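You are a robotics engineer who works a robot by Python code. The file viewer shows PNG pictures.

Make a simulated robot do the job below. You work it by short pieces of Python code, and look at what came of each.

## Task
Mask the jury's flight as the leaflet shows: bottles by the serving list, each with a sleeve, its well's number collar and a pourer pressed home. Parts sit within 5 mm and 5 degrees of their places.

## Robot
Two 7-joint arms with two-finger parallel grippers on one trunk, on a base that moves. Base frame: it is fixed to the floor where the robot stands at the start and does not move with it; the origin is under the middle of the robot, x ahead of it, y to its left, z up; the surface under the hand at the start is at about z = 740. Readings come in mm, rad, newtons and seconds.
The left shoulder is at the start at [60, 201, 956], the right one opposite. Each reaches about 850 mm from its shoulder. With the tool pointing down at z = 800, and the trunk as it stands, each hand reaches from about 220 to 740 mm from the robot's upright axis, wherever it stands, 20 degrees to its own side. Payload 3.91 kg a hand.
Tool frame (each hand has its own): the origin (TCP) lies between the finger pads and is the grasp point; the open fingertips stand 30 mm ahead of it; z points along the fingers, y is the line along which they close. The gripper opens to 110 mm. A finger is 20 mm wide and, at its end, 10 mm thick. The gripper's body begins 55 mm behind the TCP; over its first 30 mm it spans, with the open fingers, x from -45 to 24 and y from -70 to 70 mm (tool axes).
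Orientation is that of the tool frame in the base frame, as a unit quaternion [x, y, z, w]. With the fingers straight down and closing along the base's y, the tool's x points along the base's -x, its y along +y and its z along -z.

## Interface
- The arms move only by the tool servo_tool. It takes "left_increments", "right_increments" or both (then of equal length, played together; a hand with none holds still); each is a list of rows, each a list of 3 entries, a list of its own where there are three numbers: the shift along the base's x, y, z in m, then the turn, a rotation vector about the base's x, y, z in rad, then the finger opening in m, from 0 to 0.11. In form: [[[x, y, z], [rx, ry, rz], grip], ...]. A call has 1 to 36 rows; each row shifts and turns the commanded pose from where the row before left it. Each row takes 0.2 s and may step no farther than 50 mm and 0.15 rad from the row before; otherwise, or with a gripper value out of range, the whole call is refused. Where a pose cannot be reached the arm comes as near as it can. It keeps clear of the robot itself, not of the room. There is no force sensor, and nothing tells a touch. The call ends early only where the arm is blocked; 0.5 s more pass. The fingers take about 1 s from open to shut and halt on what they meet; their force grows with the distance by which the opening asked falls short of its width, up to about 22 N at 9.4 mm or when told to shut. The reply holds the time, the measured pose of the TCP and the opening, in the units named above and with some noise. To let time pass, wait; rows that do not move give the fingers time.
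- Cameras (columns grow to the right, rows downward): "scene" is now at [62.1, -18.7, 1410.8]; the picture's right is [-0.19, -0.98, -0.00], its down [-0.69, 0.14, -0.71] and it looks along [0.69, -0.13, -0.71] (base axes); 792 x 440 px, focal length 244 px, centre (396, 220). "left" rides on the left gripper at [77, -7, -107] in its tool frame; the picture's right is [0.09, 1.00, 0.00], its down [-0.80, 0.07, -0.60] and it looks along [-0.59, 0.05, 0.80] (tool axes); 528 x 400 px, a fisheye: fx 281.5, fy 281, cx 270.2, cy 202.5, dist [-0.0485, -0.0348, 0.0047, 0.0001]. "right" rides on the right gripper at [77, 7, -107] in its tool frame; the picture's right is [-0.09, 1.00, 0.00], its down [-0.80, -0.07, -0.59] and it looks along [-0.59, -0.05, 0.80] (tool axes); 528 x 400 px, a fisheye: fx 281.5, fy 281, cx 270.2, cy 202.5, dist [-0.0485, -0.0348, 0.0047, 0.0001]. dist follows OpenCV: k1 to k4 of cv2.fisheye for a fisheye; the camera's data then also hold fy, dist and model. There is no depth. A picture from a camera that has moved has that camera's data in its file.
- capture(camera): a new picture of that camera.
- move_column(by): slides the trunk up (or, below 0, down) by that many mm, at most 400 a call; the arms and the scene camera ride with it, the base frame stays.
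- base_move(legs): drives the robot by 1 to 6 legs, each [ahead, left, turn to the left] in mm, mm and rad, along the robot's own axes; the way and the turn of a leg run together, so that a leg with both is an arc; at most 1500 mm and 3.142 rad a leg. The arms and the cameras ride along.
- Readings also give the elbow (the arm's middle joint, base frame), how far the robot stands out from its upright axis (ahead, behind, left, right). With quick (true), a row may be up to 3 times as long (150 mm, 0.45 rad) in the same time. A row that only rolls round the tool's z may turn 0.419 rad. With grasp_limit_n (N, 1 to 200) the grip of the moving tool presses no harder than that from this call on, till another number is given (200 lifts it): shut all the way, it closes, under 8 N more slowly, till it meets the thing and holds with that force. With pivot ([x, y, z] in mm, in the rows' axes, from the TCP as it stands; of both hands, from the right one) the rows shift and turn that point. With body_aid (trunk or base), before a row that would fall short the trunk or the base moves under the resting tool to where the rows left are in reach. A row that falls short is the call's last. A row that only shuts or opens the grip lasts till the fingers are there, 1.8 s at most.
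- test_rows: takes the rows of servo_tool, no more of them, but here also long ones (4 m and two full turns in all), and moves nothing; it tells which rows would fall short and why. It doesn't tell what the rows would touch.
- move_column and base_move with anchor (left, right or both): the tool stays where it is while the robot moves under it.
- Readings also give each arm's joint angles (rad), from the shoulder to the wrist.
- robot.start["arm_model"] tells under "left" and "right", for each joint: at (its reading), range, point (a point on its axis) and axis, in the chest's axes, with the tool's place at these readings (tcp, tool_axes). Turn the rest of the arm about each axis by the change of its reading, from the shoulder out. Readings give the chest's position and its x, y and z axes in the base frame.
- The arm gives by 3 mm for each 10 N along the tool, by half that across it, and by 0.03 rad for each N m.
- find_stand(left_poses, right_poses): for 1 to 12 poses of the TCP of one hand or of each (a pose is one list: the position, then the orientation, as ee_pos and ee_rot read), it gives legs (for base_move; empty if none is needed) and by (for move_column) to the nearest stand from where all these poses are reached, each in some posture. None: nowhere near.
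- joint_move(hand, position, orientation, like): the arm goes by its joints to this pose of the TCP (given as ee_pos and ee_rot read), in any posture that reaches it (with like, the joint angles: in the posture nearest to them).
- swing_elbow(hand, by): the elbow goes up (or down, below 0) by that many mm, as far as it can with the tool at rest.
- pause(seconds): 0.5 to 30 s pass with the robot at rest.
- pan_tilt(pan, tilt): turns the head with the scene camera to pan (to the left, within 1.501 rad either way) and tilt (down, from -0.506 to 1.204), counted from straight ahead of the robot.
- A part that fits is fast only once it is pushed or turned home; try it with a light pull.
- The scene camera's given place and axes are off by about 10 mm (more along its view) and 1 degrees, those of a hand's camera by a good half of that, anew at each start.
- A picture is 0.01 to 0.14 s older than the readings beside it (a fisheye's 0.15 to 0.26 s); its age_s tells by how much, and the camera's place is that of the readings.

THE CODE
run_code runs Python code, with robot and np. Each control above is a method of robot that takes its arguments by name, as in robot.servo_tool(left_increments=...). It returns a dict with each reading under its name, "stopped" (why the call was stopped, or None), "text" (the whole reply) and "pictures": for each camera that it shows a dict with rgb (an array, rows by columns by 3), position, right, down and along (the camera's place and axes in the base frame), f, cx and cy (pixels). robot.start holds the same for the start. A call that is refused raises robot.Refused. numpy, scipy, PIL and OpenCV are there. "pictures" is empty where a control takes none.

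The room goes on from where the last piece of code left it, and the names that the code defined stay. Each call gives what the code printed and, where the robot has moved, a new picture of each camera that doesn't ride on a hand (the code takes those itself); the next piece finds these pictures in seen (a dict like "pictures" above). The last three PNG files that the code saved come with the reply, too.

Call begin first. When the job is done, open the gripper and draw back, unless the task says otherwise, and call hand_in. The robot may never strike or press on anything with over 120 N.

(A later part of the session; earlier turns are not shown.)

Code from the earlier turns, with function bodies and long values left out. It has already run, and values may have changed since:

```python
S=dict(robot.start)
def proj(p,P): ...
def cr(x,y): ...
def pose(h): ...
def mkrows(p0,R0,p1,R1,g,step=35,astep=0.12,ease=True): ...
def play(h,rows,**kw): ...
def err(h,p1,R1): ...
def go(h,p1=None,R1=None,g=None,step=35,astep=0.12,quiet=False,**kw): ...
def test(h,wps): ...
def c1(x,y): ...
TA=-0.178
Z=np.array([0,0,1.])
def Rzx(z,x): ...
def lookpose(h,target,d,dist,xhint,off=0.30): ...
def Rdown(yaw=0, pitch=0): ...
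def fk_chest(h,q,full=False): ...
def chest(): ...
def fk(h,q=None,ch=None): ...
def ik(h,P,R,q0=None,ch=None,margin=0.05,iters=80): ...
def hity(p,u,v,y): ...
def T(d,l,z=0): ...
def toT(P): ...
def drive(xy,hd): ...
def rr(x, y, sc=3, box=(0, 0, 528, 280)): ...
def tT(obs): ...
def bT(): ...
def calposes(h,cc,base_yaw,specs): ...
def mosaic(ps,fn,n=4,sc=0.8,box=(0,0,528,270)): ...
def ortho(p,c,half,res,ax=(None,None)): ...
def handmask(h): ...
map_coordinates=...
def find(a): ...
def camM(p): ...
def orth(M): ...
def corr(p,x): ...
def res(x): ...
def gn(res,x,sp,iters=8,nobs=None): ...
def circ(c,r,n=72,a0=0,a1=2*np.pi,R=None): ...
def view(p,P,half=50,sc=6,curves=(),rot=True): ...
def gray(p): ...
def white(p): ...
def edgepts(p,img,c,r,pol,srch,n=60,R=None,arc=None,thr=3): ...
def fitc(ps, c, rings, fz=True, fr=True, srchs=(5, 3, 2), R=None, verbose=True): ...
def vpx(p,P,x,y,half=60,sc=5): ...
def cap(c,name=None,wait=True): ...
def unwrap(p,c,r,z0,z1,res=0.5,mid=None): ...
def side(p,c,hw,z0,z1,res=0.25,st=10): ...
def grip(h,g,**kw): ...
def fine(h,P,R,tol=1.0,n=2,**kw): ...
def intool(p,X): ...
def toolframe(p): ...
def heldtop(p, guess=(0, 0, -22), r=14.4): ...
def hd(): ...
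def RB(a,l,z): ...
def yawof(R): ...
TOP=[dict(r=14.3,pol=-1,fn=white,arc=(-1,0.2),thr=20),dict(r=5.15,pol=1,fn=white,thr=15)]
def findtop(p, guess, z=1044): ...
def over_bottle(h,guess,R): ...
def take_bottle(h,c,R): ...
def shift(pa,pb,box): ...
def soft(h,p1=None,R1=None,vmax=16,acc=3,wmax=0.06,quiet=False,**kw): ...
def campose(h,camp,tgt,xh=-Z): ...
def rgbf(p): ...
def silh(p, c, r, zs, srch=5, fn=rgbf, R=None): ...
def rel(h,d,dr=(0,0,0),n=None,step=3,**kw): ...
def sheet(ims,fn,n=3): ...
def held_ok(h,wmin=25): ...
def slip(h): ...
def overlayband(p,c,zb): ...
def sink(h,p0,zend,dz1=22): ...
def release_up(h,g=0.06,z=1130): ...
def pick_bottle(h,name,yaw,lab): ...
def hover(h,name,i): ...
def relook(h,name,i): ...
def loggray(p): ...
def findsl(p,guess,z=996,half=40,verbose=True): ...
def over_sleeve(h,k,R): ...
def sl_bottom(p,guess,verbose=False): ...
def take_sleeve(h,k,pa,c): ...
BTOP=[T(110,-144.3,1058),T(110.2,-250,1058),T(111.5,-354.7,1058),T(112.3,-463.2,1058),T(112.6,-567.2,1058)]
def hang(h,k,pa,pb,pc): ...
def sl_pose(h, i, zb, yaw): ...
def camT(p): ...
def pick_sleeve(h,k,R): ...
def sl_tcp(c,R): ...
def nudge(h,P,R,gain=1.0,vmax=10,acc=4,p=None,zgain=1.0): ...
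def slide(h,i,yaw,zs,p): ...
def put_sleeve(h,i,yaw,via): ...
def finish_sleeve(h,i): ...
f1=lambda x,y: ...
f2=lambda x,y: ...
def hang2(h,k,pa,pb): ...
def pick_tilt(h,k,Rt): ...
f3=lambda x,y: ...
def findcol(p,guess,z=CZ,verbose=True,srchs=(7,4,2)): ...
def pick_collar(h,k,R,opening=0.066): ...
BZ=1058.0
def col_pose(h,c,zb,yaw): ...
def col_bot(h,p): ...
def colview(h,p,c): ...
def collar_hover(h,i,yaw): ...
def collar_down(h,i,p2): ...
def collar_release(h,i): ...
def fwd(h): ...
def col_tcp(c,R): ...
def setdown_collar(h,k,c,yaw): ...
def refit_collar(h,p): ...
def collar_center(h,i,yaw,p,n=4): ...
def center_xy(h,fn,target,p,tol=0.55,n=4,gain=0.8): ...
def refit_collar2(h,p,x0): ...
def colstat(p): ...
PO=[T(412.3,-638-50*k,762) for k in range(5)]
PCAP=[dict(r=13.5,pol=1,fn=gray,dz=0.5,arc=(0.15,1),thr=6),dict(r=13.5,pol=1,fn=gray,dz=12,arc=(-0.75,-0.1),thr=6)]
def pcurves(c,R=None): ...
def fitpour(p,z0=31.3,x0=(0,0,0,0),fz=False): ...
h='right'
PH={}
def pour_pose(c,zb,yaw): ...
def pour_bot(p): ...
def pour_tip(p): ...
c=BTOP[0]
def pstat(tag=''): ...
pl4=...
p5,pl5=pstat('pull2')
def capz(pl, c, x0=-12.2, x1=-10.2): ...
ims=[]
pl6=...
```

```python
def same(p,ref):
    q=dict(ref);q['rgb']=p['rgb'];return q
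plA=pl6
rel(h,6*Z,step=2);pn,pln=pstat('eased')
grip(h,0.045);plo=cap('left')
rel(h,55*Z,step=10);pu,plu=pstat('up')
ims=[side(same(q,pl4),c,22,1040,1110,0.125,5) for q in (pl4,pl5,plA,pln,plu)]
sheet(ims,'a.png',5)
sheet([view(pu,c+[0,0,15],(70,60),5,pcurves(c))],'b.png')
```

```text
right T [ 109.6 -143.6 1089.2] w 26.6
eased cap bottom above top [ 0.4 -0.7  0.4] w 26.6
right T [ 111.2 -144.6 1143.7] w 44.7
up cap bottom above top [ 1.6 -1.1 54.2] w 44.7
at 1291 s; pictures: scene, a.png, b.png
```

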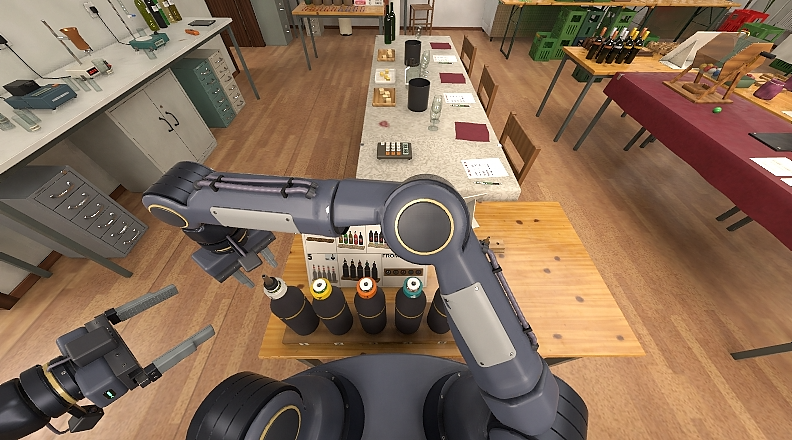

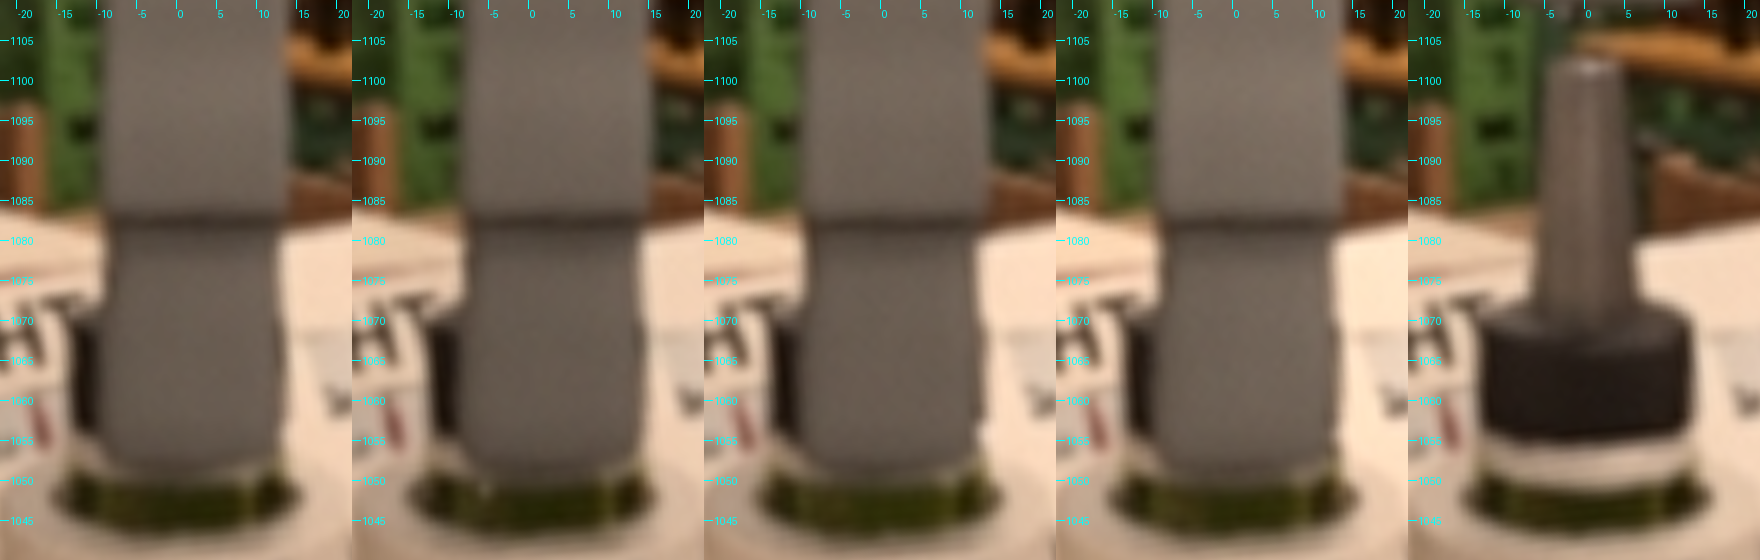

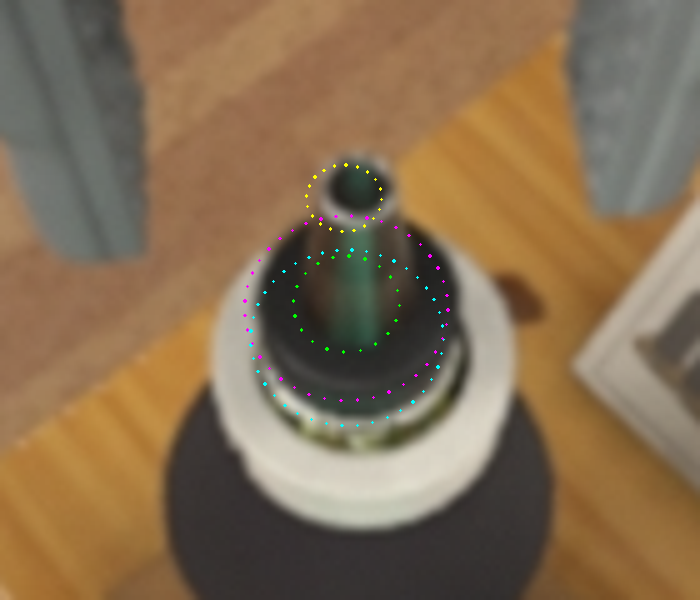

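```python
c1,_=fitc([pu],c,[dict(r=13.5,pol=1,fn=gray,dz=0.5,arc=(0.3,1),thr=6),dict(r=13.5,pol=1,fn=gray,dz=12,arc=(-0.6,-0.1),thr=6)],fz=False,fr=False,srchs=(3,2,1.5))
print(intool(pu,c1))
rel(h,c1+[0,0,33]-pu['P'],step=8);pq=cap(h)
m,up,img=fitpour(pq,33,fz=False)
sheet([img],'a.png')
```

```text
T [ 111.6 -142.8 1058. ] r [13.5 13.5] n 37 med 0.12 inl 0.95
[-0.77   0.344 84.546]
right T [ 108.8 -142.5 1090.9] w 44.7
m [ 0.25 -1.57 33.  ] tilt y,x deg [ 0.9 -0.1] med 0.05 93
at 1294 s; pictures: scene, a.png
```

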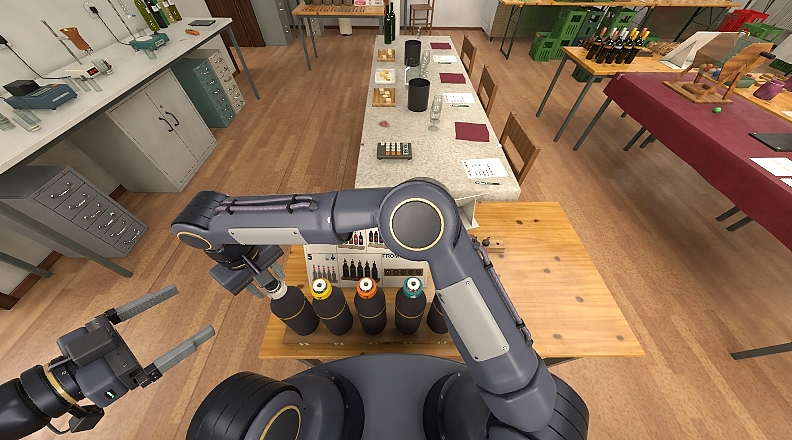

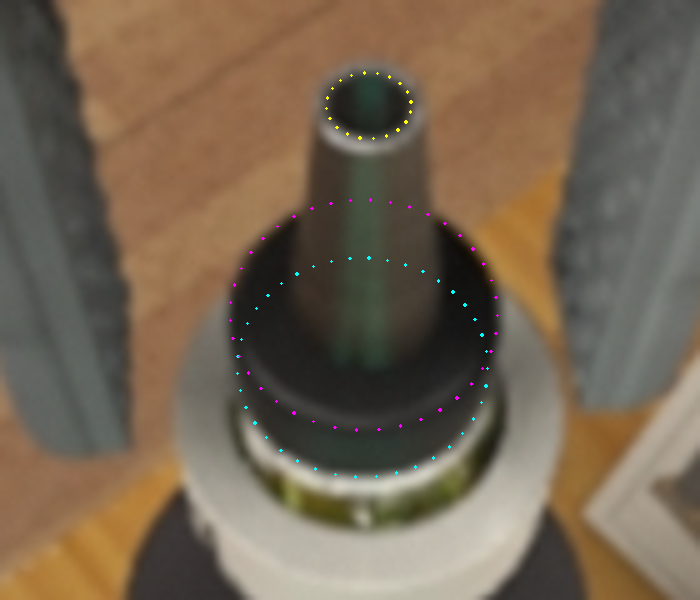

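```python
def center_pour(p,z,tol=0.5,n=4):
    for k in range(n):
        m,up,img=fitpour(p,z,x0=(0,0,0,0))
        if abs(m[1])<tol and abs(m[0])<1.2: break
        rel(h,p['R'].apply([m[0]*.7,m[1]*.85,0]));p=cap(h)
    return p,m
pq,m=center_pour(pq,33)
w=grip(h,0.0,grasp_limit_n=2);print('w',w)
pa_,pla=pstat('pinched');fitpour(pa_,33,fz=True)
rel(h,6*Z,step=1.5);pb_,plb=pstat('raised');fitpour(pb_,36,fz=True)
sheet([side(same(q,pl4),c,22,1040,1110,0.125,5) for q in (pla,plb)]+[view(toolframe(q),np.array([0,0,18.]),(56,56),5,[]) for q in (pa_,pb_)],'a.png',4)
```

```text
m [ 0.25 -1.57 33.  ] tilt y,x deg [ 0.9 -0.1] med 0.05 93
right T [ 109.8 -143.6 1089.2] w 44.7
m [ 0.22  0.01 33.  ] tilt y,x deg [1.1 0. ] med 0.09 93
w 27.4
pinched cap bottom above top [0.4 0.2 2.5] w 27.5
m [ 0.68  0.13 32.35] tilt y,x deg [ 1.  -0.1] med 0.07 93
right T [ 110.8 -143.8 1094.9] w 28.1
raised cap bottom above top [ 1.3 -0.6  7.4] w 27.8
m [ 1.23  0.19 37.54] tilt y,x deg [ 1.  -0.1] med 0.06 93
sheet scaled 0.848
at 1300 s; pictures: scene, a.png
```

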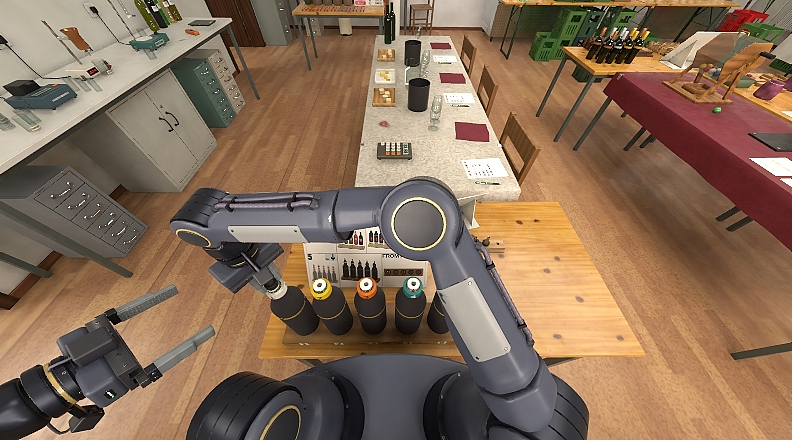

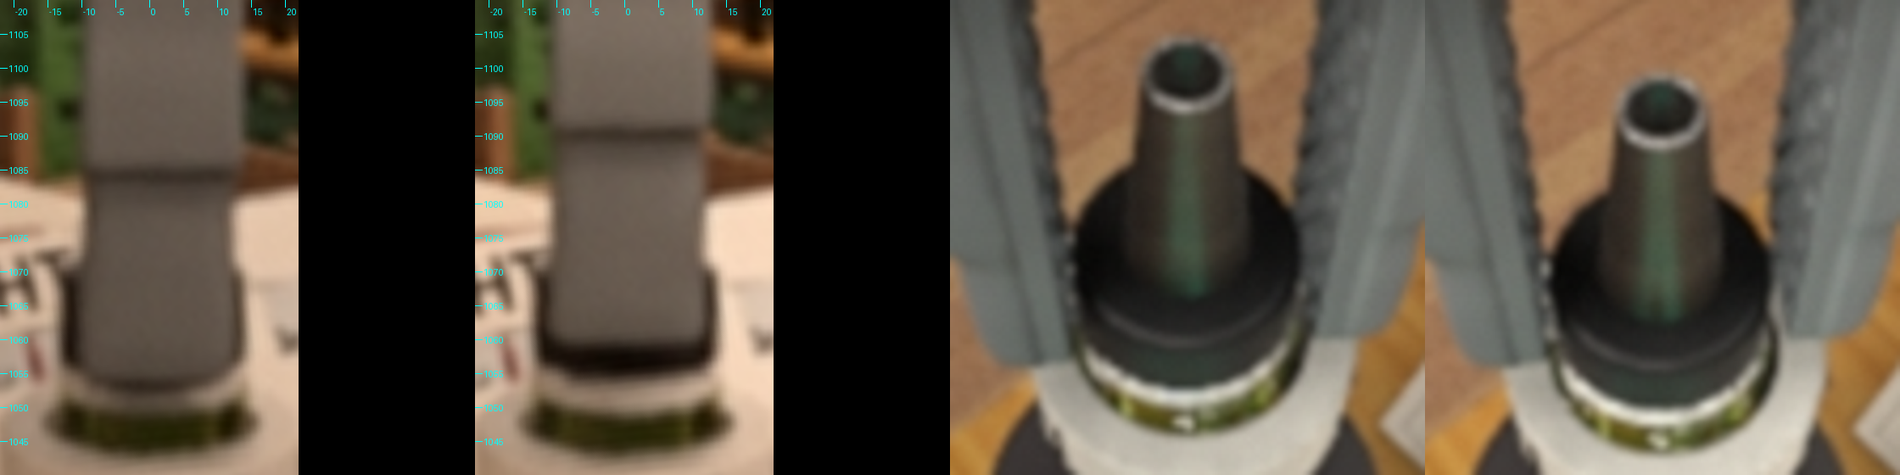

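```python
h='right'
def pour_leave():
    grip(h,0.046,grasp_limit_n=200);P,R=pose(h);go(h,[P[0],P[1],1178],R,step=20,quiet=True)
def to_block(k):
    print('elbow',toT(np.array(S['right_elbow'])).round())
    go(h,T(230,-560,1185),Rdown(TA+0.5,0),step=35,quiet=True) if toT(pose(h)[0])[1]>-450 else None
    go(h,T(300,-780,1170),Rdown(TA+0.1,0),step=35,quiet=True);print('elbow',toT(np.array(S['right_elbow'])).round())
    go(h,T(390,min(toT(PO[k])[1],-720),960),Rdown(TA,0),step=30,quiet=True)
    go(h,PO[k]+[0,0,130],Rdown(TA,0),step=25,quiet=True);print('elbow',toT(np.array(S['right_elbow'])).round())
def pour_approach(k):
    R=Rdown(TA,0)
    go(h,PO[k]+[0,0,85],R,step=15,quiet=True);p=cap(h)
    c,_=fitc([p],PO[k],PCAP,fz=False,fr=False);assert np.linalg.norm(c-PO[k])<4
    nudge(h,c+[0,0,42],R,p=p,vmax=12);p1=cap(h)
    rel(h,c+[0,0,32.5]-p1['P']);p2=cap(h)
    p2,m=center_pour(p2,p2['P'][2]-762);print('z in tool',p2['P'][2]-762)
    return p2
pour_leave();pz=cap(h)
to_block(3);p2=pour_approach(3)
m,up,img=fitpour(p2,p2['P'][2]-762,fz=True)
sheet([view(pz,BTOP[0]+[0,0,15],(70,60),5,[]),img],'a.png',2)
```

```text
elbow [  55. -456. 1367.]
right at [ 610.3 -504.8 1168.1] err [1.9 3.  1.9] [0.    0.004 0.   ] w 45.7 t 1308.6
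elbow [ -12. -772. 1416.]
right at [ 695.8 -522.2  963.1] err [ 3.5 -3.4 -3.1] [-0.004  0.004 -0.002] w 45.7 t 1311.5
right at [ 725.1 -532.2  890.5] err [-3.8  2.6  1.5] [ 0.004 -0.002 -0.002] w 45.7 t 1313.0
elbow [ 144. -781. 1248.]
T [ 412.6 -788.1  762. ] r [13.5 13.5] n 45 med 0.13 inl 1.0
right T [ 412.2 -788.8  793.8] w 45.7
m [ 0.36 -0.04 32.15] tilt y,x deg [ 0.6 -0.2] med 0.08 93
z in tool 32.150087011589676
m [ 1.04 -0.01 30.26] tilt y,x deg [-0.3 -0.1] med 0.12 93
at 1318 s; pictures: scene, a.png
```

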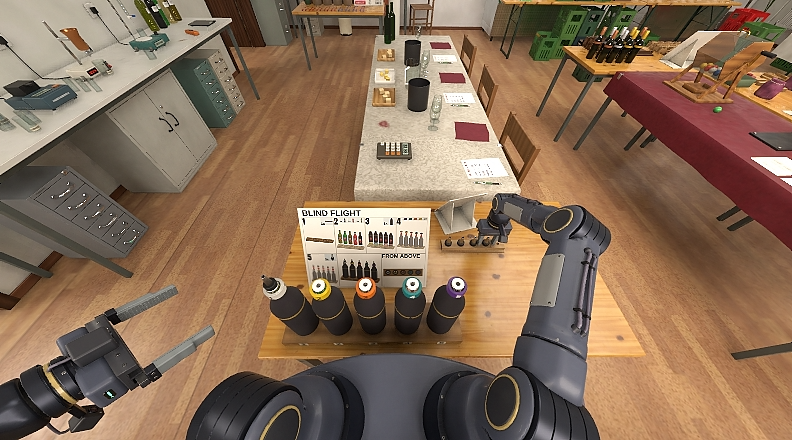

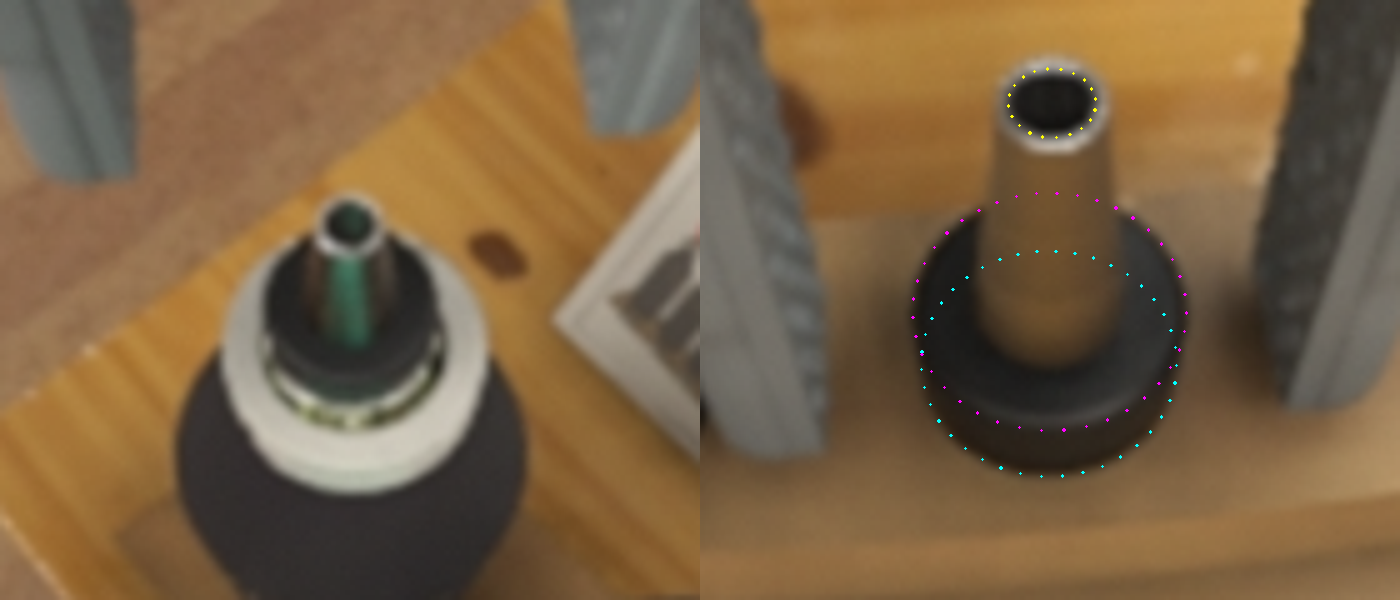

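```python
w=grip(h,0.0,grasp_limit_n=2);pa_=cap(h);z0=pa_['P'][2]-762;print('w',w,z0);fitpour(pa_,z0,fz=True)
rel(h,6*Z,step=1.5);pb_=cap(h);fitpour(pb_,z0,fz=True);print(pb_['P'][2]-762)
w=grip(h,0.0,grasp_limit_n=200);print('w',w)
rel(h,24*Z,step=3);p4=cap(h);print(S[h+'_width'])
assert held_ok(h,20)
rel(h,40*Z,step=5);p5=cap(h);fitpour(p5,z0,fz=True);m,up,img=fitpour(p5,z0)
sheet([view(toolframe(q),np.array([0,0,18.]),(56,56),5,[]) for q in (pa_,pb_,p5)],'a.png',3)
```

```text
w 27.6 32.46448969345988
m [ 1.04  0.18 30.53] tilt y,x deg [-0.3 -0. ] med 0.1 93
right T [ 412.8 -789.   800.7] w 27.6
m [ 1.08  0.19 30.47] tilt y,x deg [-0.2 -0. ] med 0.09 93
38.35140142724856
w 26.6
right T [ 413.4 -787.6  825.9] w 26.6
26.6
right T [ 413.3 -786.2  863.9] w 26.6
m [ 0.8   0.17 31.01] tilt y,x deg [-0.1  0. ] med 0.12 88
m [ 0.24  0.13 32.46] tilt y,x deg [ 0.6 -0.1] med 0.13 88
at 1329 s; pictures: scene, a.png
```

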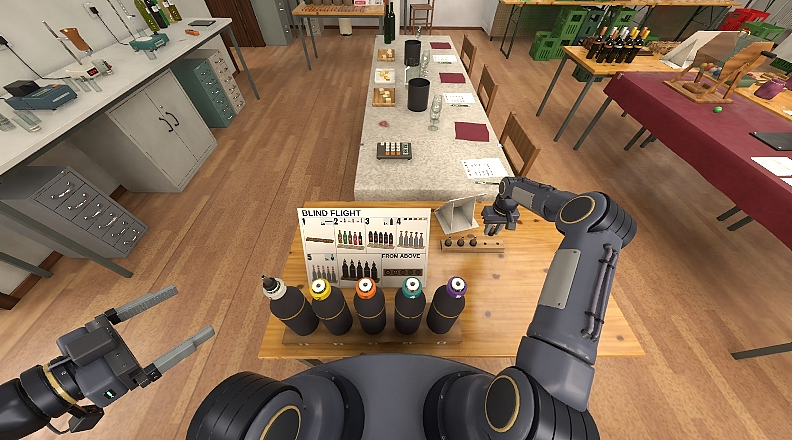

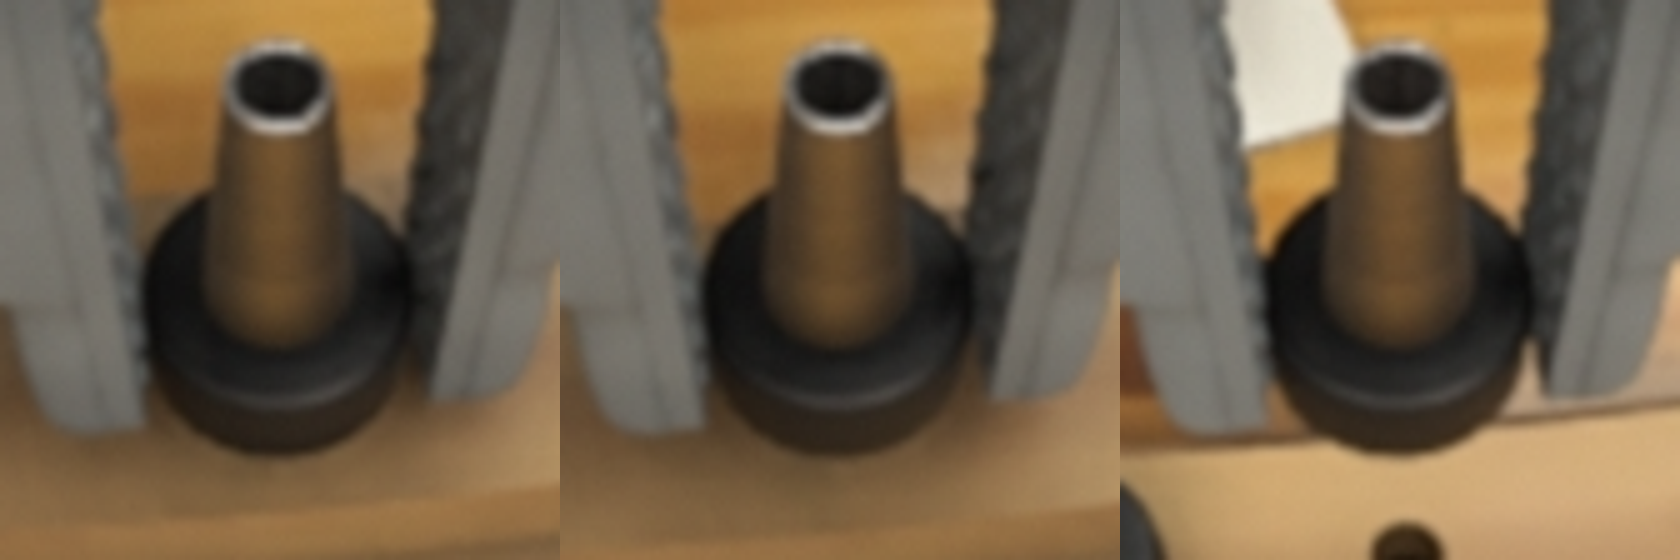

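```python
def pour_carry(i,yaw,z0):
    global c
    P,R=pose(h);t=toT(P)
    soft(h,T(385,min(t[1],-720),1000),Rdown(TA,0),vmax=25,acc=6,quiet=True)
    soft(h,T(270,-740,1185),Rdown(TA+0.3,0),vmax=30,acc=6,quiet=True);assert held_ok(h,20)
    Ph=np.r_[BTOP[i][:2],1170]
    r=test(h,[(Ph,Rdown(yaw,0)),(Ph-[0,0,95],Rdown(yaw,0))]);assert 'every row' in r['text']
    soft(h,Ph,Rdown(yaw,0),vmax=30,acc=6,wmax=0.1,quiet=True);print('elbow',toT(np.array(S['right_elbow'])).round())
    return pour_align(i,yaw,z0)
def pour_align(i,yaw,z0):
    global c
    p0=cap(h);assert held_ok(h,20);fitpour(p0,z0,fz=True);m,up,img=fitpour(p0,z0);PH['m']=m;PH['up']=np.array([0,0,-1.]) if abs(up[0])<0.025 else up
    c=fitc([p0],BTOP[i],TOP,fz=False,fr=False,srchs=(5,3,2))[0];print('prior',toT(BTOP[i]).round(1));BTOP[i]=(BTOP[i]+2*c)/3;c=BTOP[i]
    P,R=pour_pose(c,BZ+28,yaw);nudge(h,P,R,p=p0,vmax=15);p1=cap(h);print((toT(pour_tip(p1))-toT(c)).round(1))
    rel(h,np.r_[c[:2],BZ+4]-pour_tip(p1));p2=cap(h);print((toT(pour_tip(p2))-toT(c)).round(1))
    p2=center_xy(h,pour_tip,c,p2,tol=0.8,n=2)
    pl=cap('left')
    sheet([img,view(p2,c,(70,60),5,[circ(c,14.3,40),circ(c,4.5,20),circ(pour_tip(p2),4.5,20)]),side(pl,c,30,1035,1095,0.1,5)],'a.png',2)
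    return p2
yaw=TA+0.7
p2=pour_carry(1,yaw,32.0)
```

```text
every row is in reach
elbow [  57. -558. 1408.]
m [ 0.95  0.1  31.18] tilt y,x deg [0.1 0.1] med 0.07 85
m [ 0.57  0.12 32.  ] tilt y,x deg [0.4 0. ] med 0.07 84
T [ 109.5 -249.  1058. ] r [14.3   5.15] n 97 med 0.3 inl 0.95
prior [ 109.5 -249.1 1058. ]
[-2.  -1.3 12.9]
right T [ 109.5 -249.5 1108.2] w 26.2
[0.  0.3 3.8]
at 1345 s; pictures: scene, a.png
```

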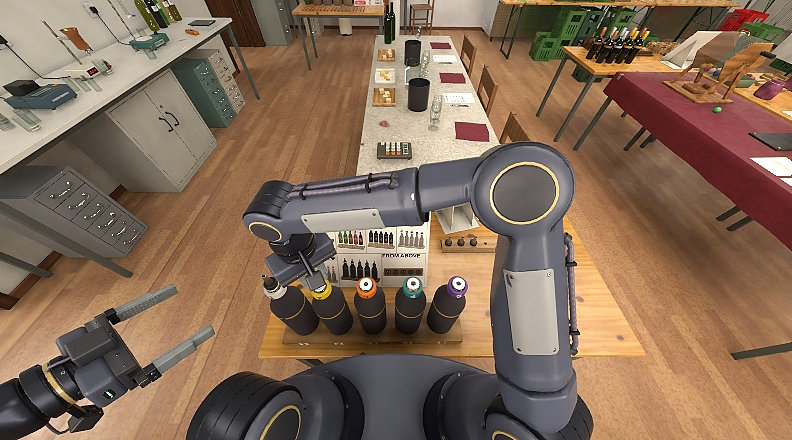

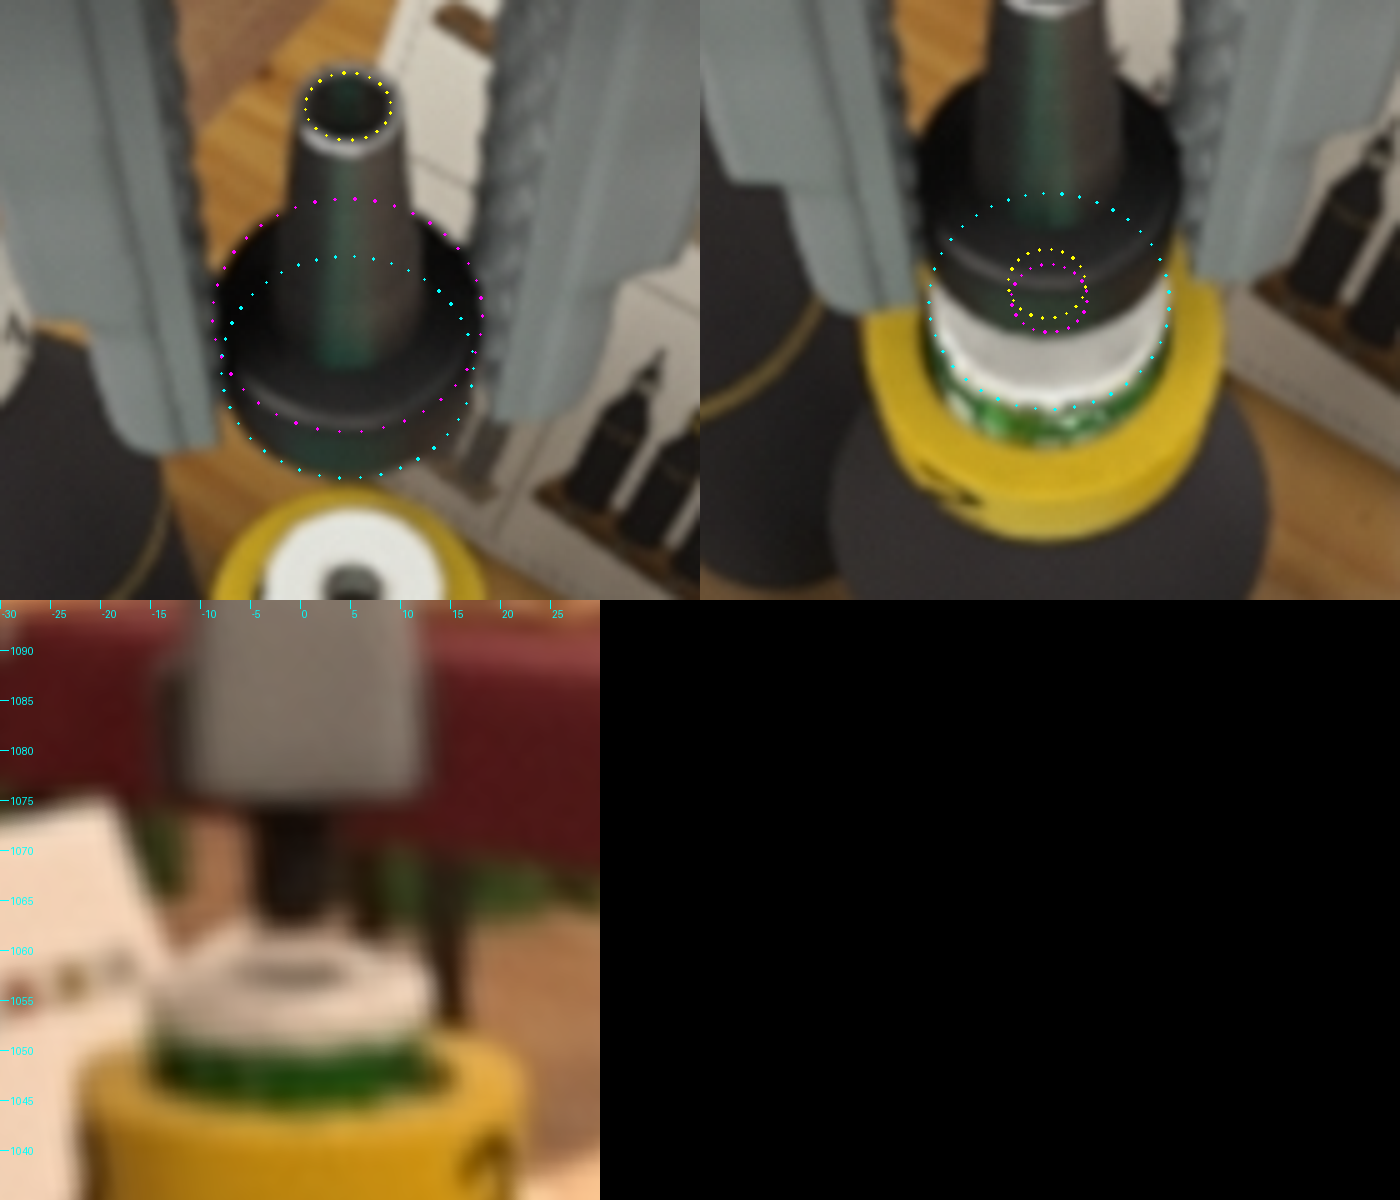

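```python
def pour_insert(p2,over=7.5):
    z=pour_tip(p2)[2]-BZ
    rel(h,-(z+6)*Z,step=2);p3,pl3=pstat('in')
    zb=pour_bot(p3)[2]-BZ;m,up,img=fitpour(p3,PH['m'][2])
    ims=[view(p3,c,(60,60),5,[circ(c,14.3,40)]),side(pl3,c,30,1035,1095,0.1,5)]
    if zb>11.5 or abs(up[0])>0.04: print('BLOCKED');sheet(ims,'a.png',2);return False
    rel(h,-zb*Z,step=1.5);p4,pl4_=pstat('contact')
    rel(h,-over*Z,step=1.5);p5,pl5_=pstat('pressed');fitpour(p5,PH['m'][2],fz=True)
    ims+=[view(p5,c,(60,60),5,[circ(c,14.3,40)]),side(pl5_,c,30,1035,1095,0.1,5)]
    rel(h,(over-1)*Z,step=2);sheet(ims,'a.png',2);return True
def pour_check():
    grip(h,0.045);p=cap(h);z=p['P'][2]-BZ
    if z<32: rel(h,(32.8-z)*Z);p=cap(h)
    p,m=center_pour(p,p['P'][2]-BZ)
    w=grip(h,0.0,grasp_limit_n=2);pa_=cap(h);z0=pa_['P'][2]-BZ;print('pinch w',w,'z',round(z0,1));ma=fitpour(pa_,z0,fz=True)[0]
    rel(h,6*Z,step=1.5);pb_=cap(h);z1=pb_['P'][2]-BZ;mb=fitpour(pb_,z1,fz=True)[0];print('hand rose',round(z1-z0,1),'slid',round(mb[2]-ma[2],1),'w',S[h+'_width'])
    sheet([view(toolframe(q),np.array([0,0,18.]),(56,60),5,[]) for q in (pa_,pb_)],'b.png',2)
ok=pour_insert(p2)
if ok: pour_check()
```

```text
right T [ 109.  -248.  1098.9] w 26.2
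in cap bottom above top [-0.1  0.6  8.8] w 26.2
m [ 0.56  0.1  32.  ] tilt y,x deg [0.4 0.1] med 0.1 90
right T [ 111.2 -249.5 1090.3] w 26.2
contact cap bottom above top [ 0.7 -0.   0.5] w 26.2
right T [ 111.  -249.4 1090.2] w 26.2
pressed cap bottom above top [ 0.8 -0.2  0.5] w 26.2
m [ 0.5   0.12 31.85] tilt y,x deg [0.5 0. ] med 0.06 92
right T [ 111.2 -249.3 1090.2] w 26.2
right T [ 110.3 -249.1 1090.2] w 45.2
m [ 0.18  0.72 32.13] tilt y,x deg [0.2 0.1] med 0.08 91
right T [ 109.6 -248.1 1090.7] w 45.2
m [ 0.58 -0.54 32.13] tilt y,x deg [-0.2  0.3] med 0.07 93
right T [ 109.6 -248.1 1090.6] w 45.2
m [ 0.6  -0.51 32.13] tilt y,x deg [-0.1  0.2] med 0.07 93
right T [ 110.8 -250.6 1089.6] w 45.2
m [ 0.07  0.39 32.13] tilt y,x deg [0.1 0.3] med 0.05 93
pinch w 27.0 z 32.4
m [ 0.12  0.05 31.6 ] tilt y,x deg [0.1 0.3] med 0.07 89
right T [ 109.7 -249.1 1096.7] w 27.2
m [ 1.41  0.5  30.67] tilt y,x deg [-11.2  -1.2] med 0.15 46
hand rose 5.8 slid -0.9 w 27.2
at 1364 s; pictures: scene, a.png, b.png
```

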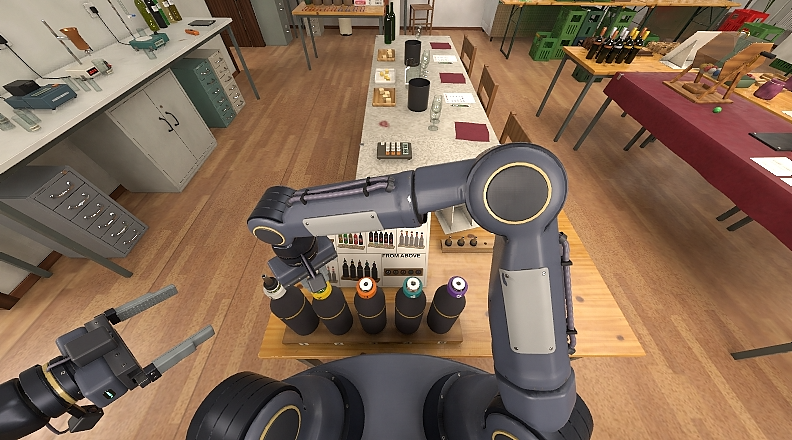

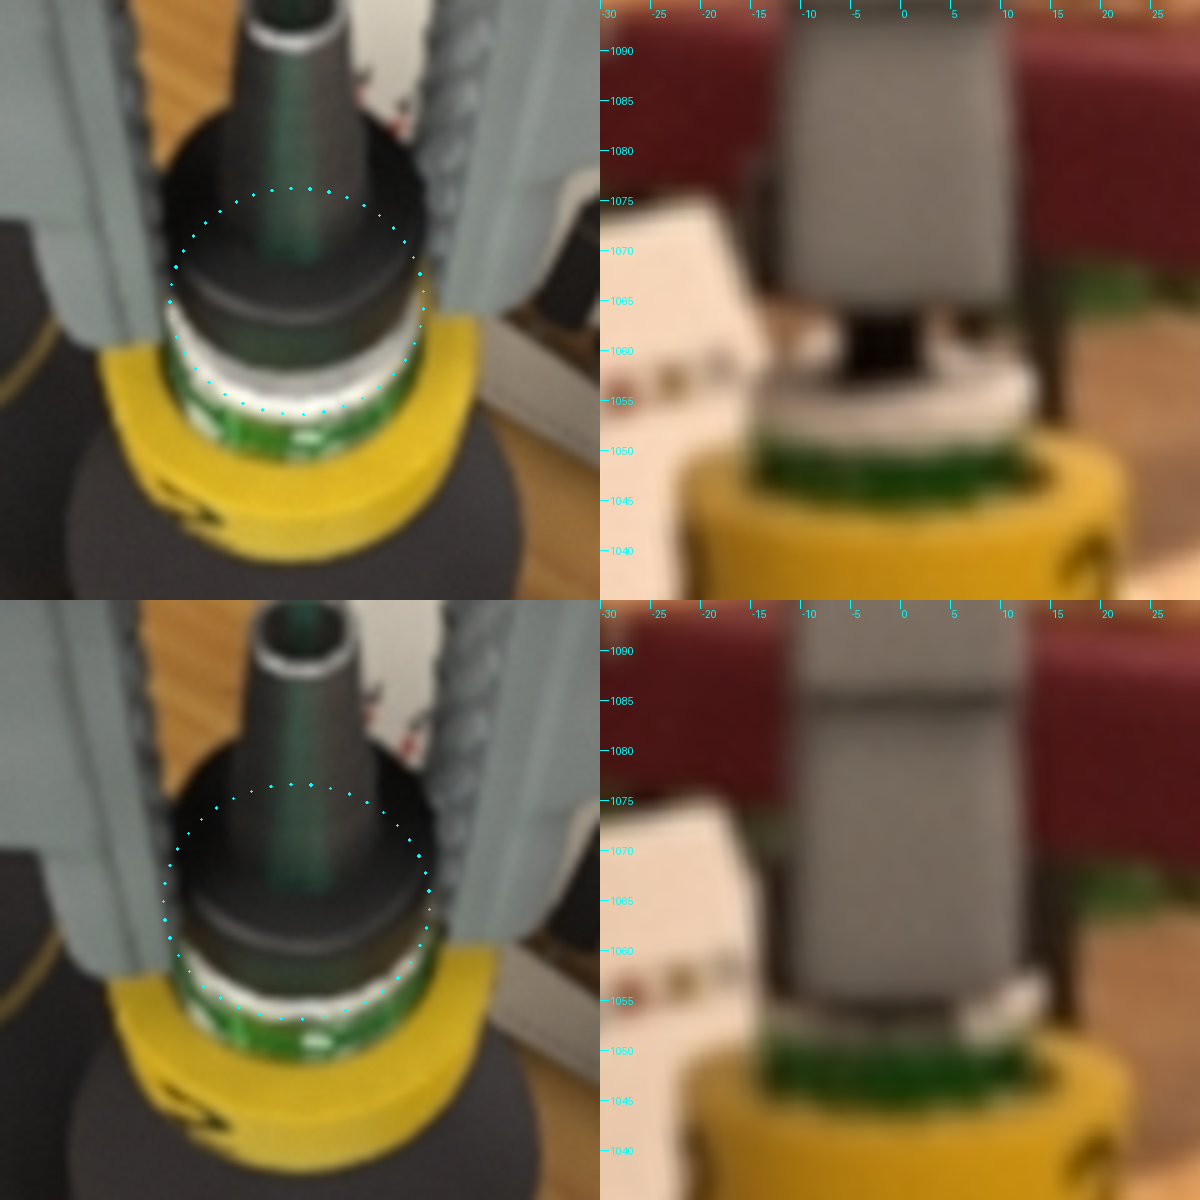

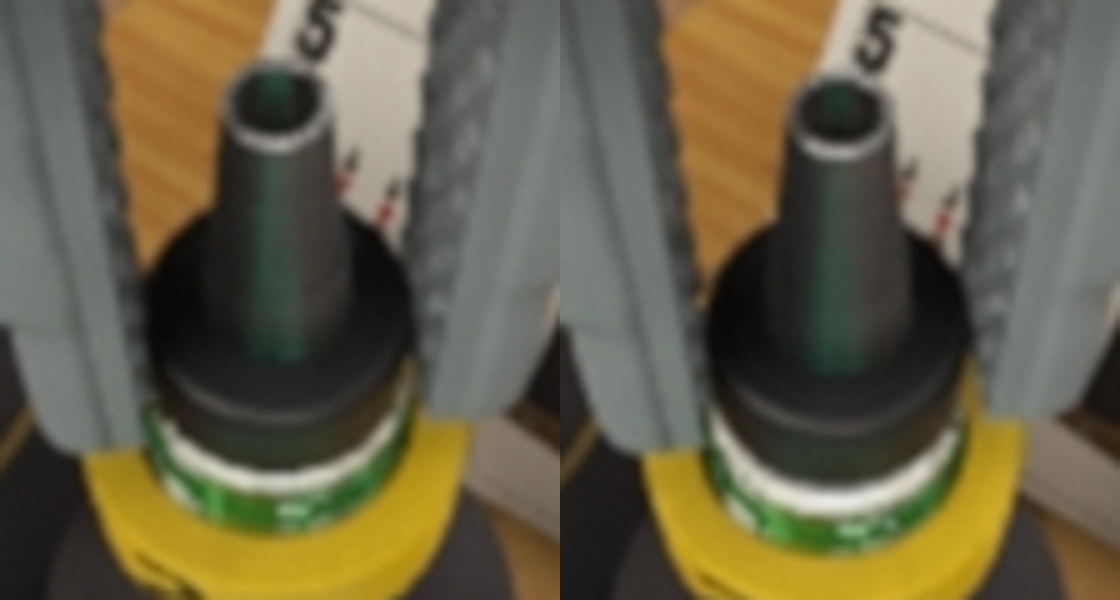

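```python
p=cap(h);pl=cap('left')
m,up,img=fitpour(p,33,x0=(1,0,0,0),fz=True)
sheet([img,side(pl,c,30,1035,1095,0.1,5)],'a.png',2)
```

```text
m [ 1.28  0.33 33.24] tilt y,x deg [ 1.9 -0.6] med 0.1 93
at 1365 s; pictures: scene, a.png
```

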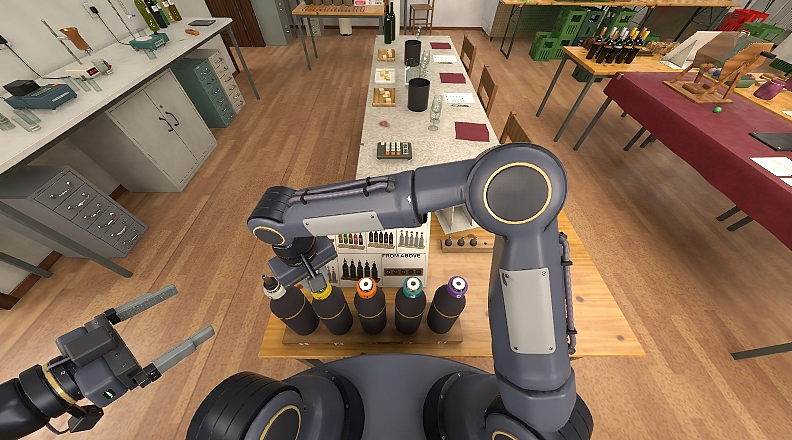

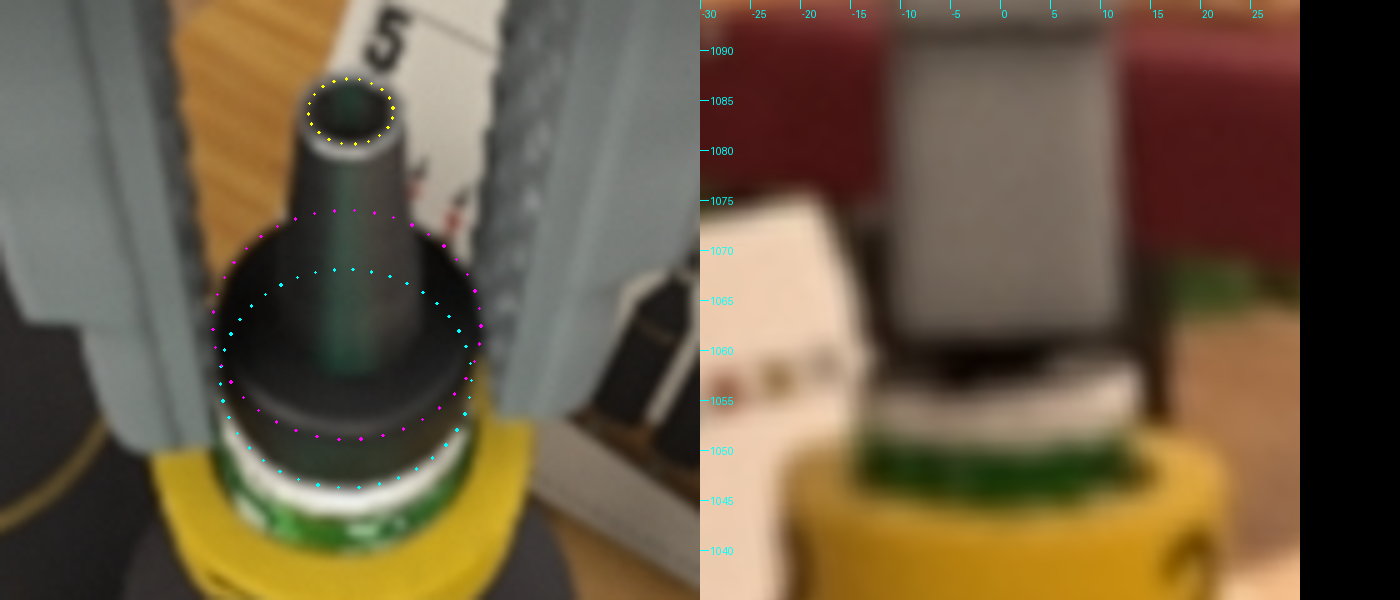

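```python
rel(h,-4*Z,step=2)
grip(h,0.04,grasp_limit_n=200)
p=cap(h);rel(h,(BZ+47-p['P'][2])*Z,step=4);p=cap(h)
z=p['P'][2]-BZ
p,m=center_pour(p,z,tol=0.7,n=3)
grip(h,0.018);p=cap(h);plr=cap('left');m,up,img=fitpour(p,p['P'][2]-BZ)
print('w',S[h+'_width'],'z',p['P'][2]-BZ)
sheet([img,side(plr,c,30,1035,1095,0.1,5)],'a.png',2)
```

```text
right T [ 109.3 -251.4 1092.7] w 27.2
right T [ 109.7 -251.9 1105.6] w 40.3
m [-1.72  0.74 47.96] tilt y,x deg [0.2 0.1] med 0.08 93
right T [ 109.2 -250.2 1104.1] w 40.3
m [-1.03  0.19 47.96] tilt y,x deg [0.4 0. ] med 0.06 93
m [ 0.49 -0.34 47.26] tilt y,x deg [0.  0.2] med 0.14 79
w 18.3 z 47.25618827162043
at 1372 s; pictures: scene, a.png
```

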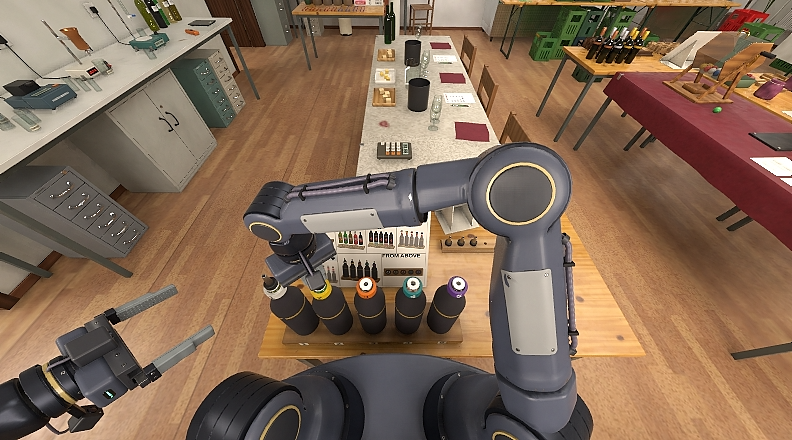

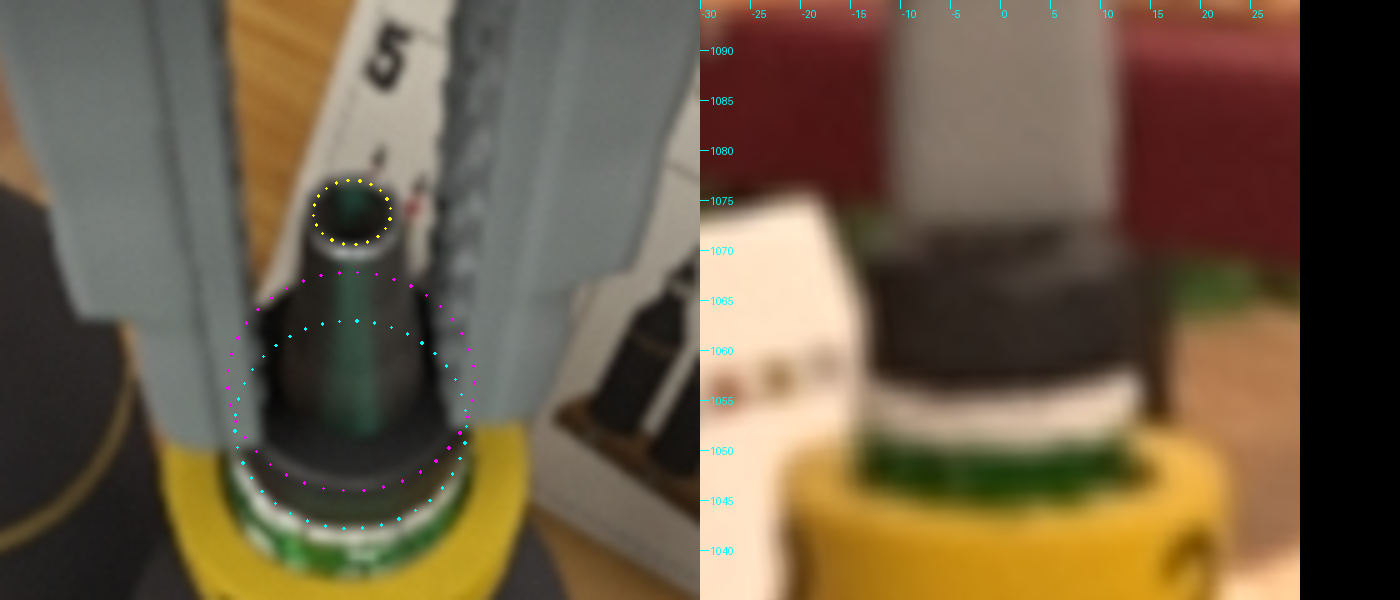

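```python
def edgez(pl,ref,c,x0=-8,x1=8):
    # z of cap/white edge and of the white/glass edge in a fixed-pose side view
    zz,I=capz(same(pl,ref),c,x0,x1);g=np.gradient(I)
    def pk(s,lo,hi):
        w=np.where((zz>lo)&(zz<hi),s*g,0);k=w.argmax();w=np.clip(w-0.5*w[k],0,None)*(abs(zz-zz[k])<2.5);return (w*zz).sum()/w.sum()
    return pk(-1,1052.5,1062),pk(1,1050,1053.5)
ims=[];print('start',np.round(edgez(plr,plr,c),2))
for dz in (-4,-4,-4,-4,-3):
    rel(h,dz*Z,step=2);p=cap(h);pl=cap('left');print(dz,'tcp z-BZ',round(p['P'][2]-BZ,1),'edges',np.round(edgez(pl,plr,c),2),'w',S[h+'_width']);ims.append(side(same(pl,plr),c,20,1040,1085,0.1,5))
rel(h,19*Z,step=4);pl=cap('left');print('after',np.round(edgez(pl,plr,c),2));ims.append(side(same(pl,plr),c,20,1040,1085,0.1,5))
sheet(ims,'a.png',3)
```

```text
start [1055.65 1050.87]
right T [ 111.4 -248.7 1099.9] w 18.3
-4 tcp z-BZ 43.1 edges [1055.74 1050.87] w 18.3
right T [ 111.4 -248.3 1099.8] w 18.3
-4 tcp z-BZ 42.5 edges [1055.22 1050.83] w 18.3
right T [ 111.3 -248.2 1099.8] w 18.3
-4 tcp z-BZ 42.8 edges [1055.31 1050.68] w 18.2
right T [ 109.2 -247.1 1101.3] w 18.2
-4 tcp z-BZ 43.4 edges [1055.04 1050.54] w 18.2
right T [ 108.9 -247.  1101.3] w 18.2
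-3 tcp z-BZ 42.8 edges [1055.04 1050.46] w 18.2
right T [ 109.7 -248.7 1106.5] w 18.3
after [1055.07 1050.51]
at 1382 s; pictures: scene, a.png
```

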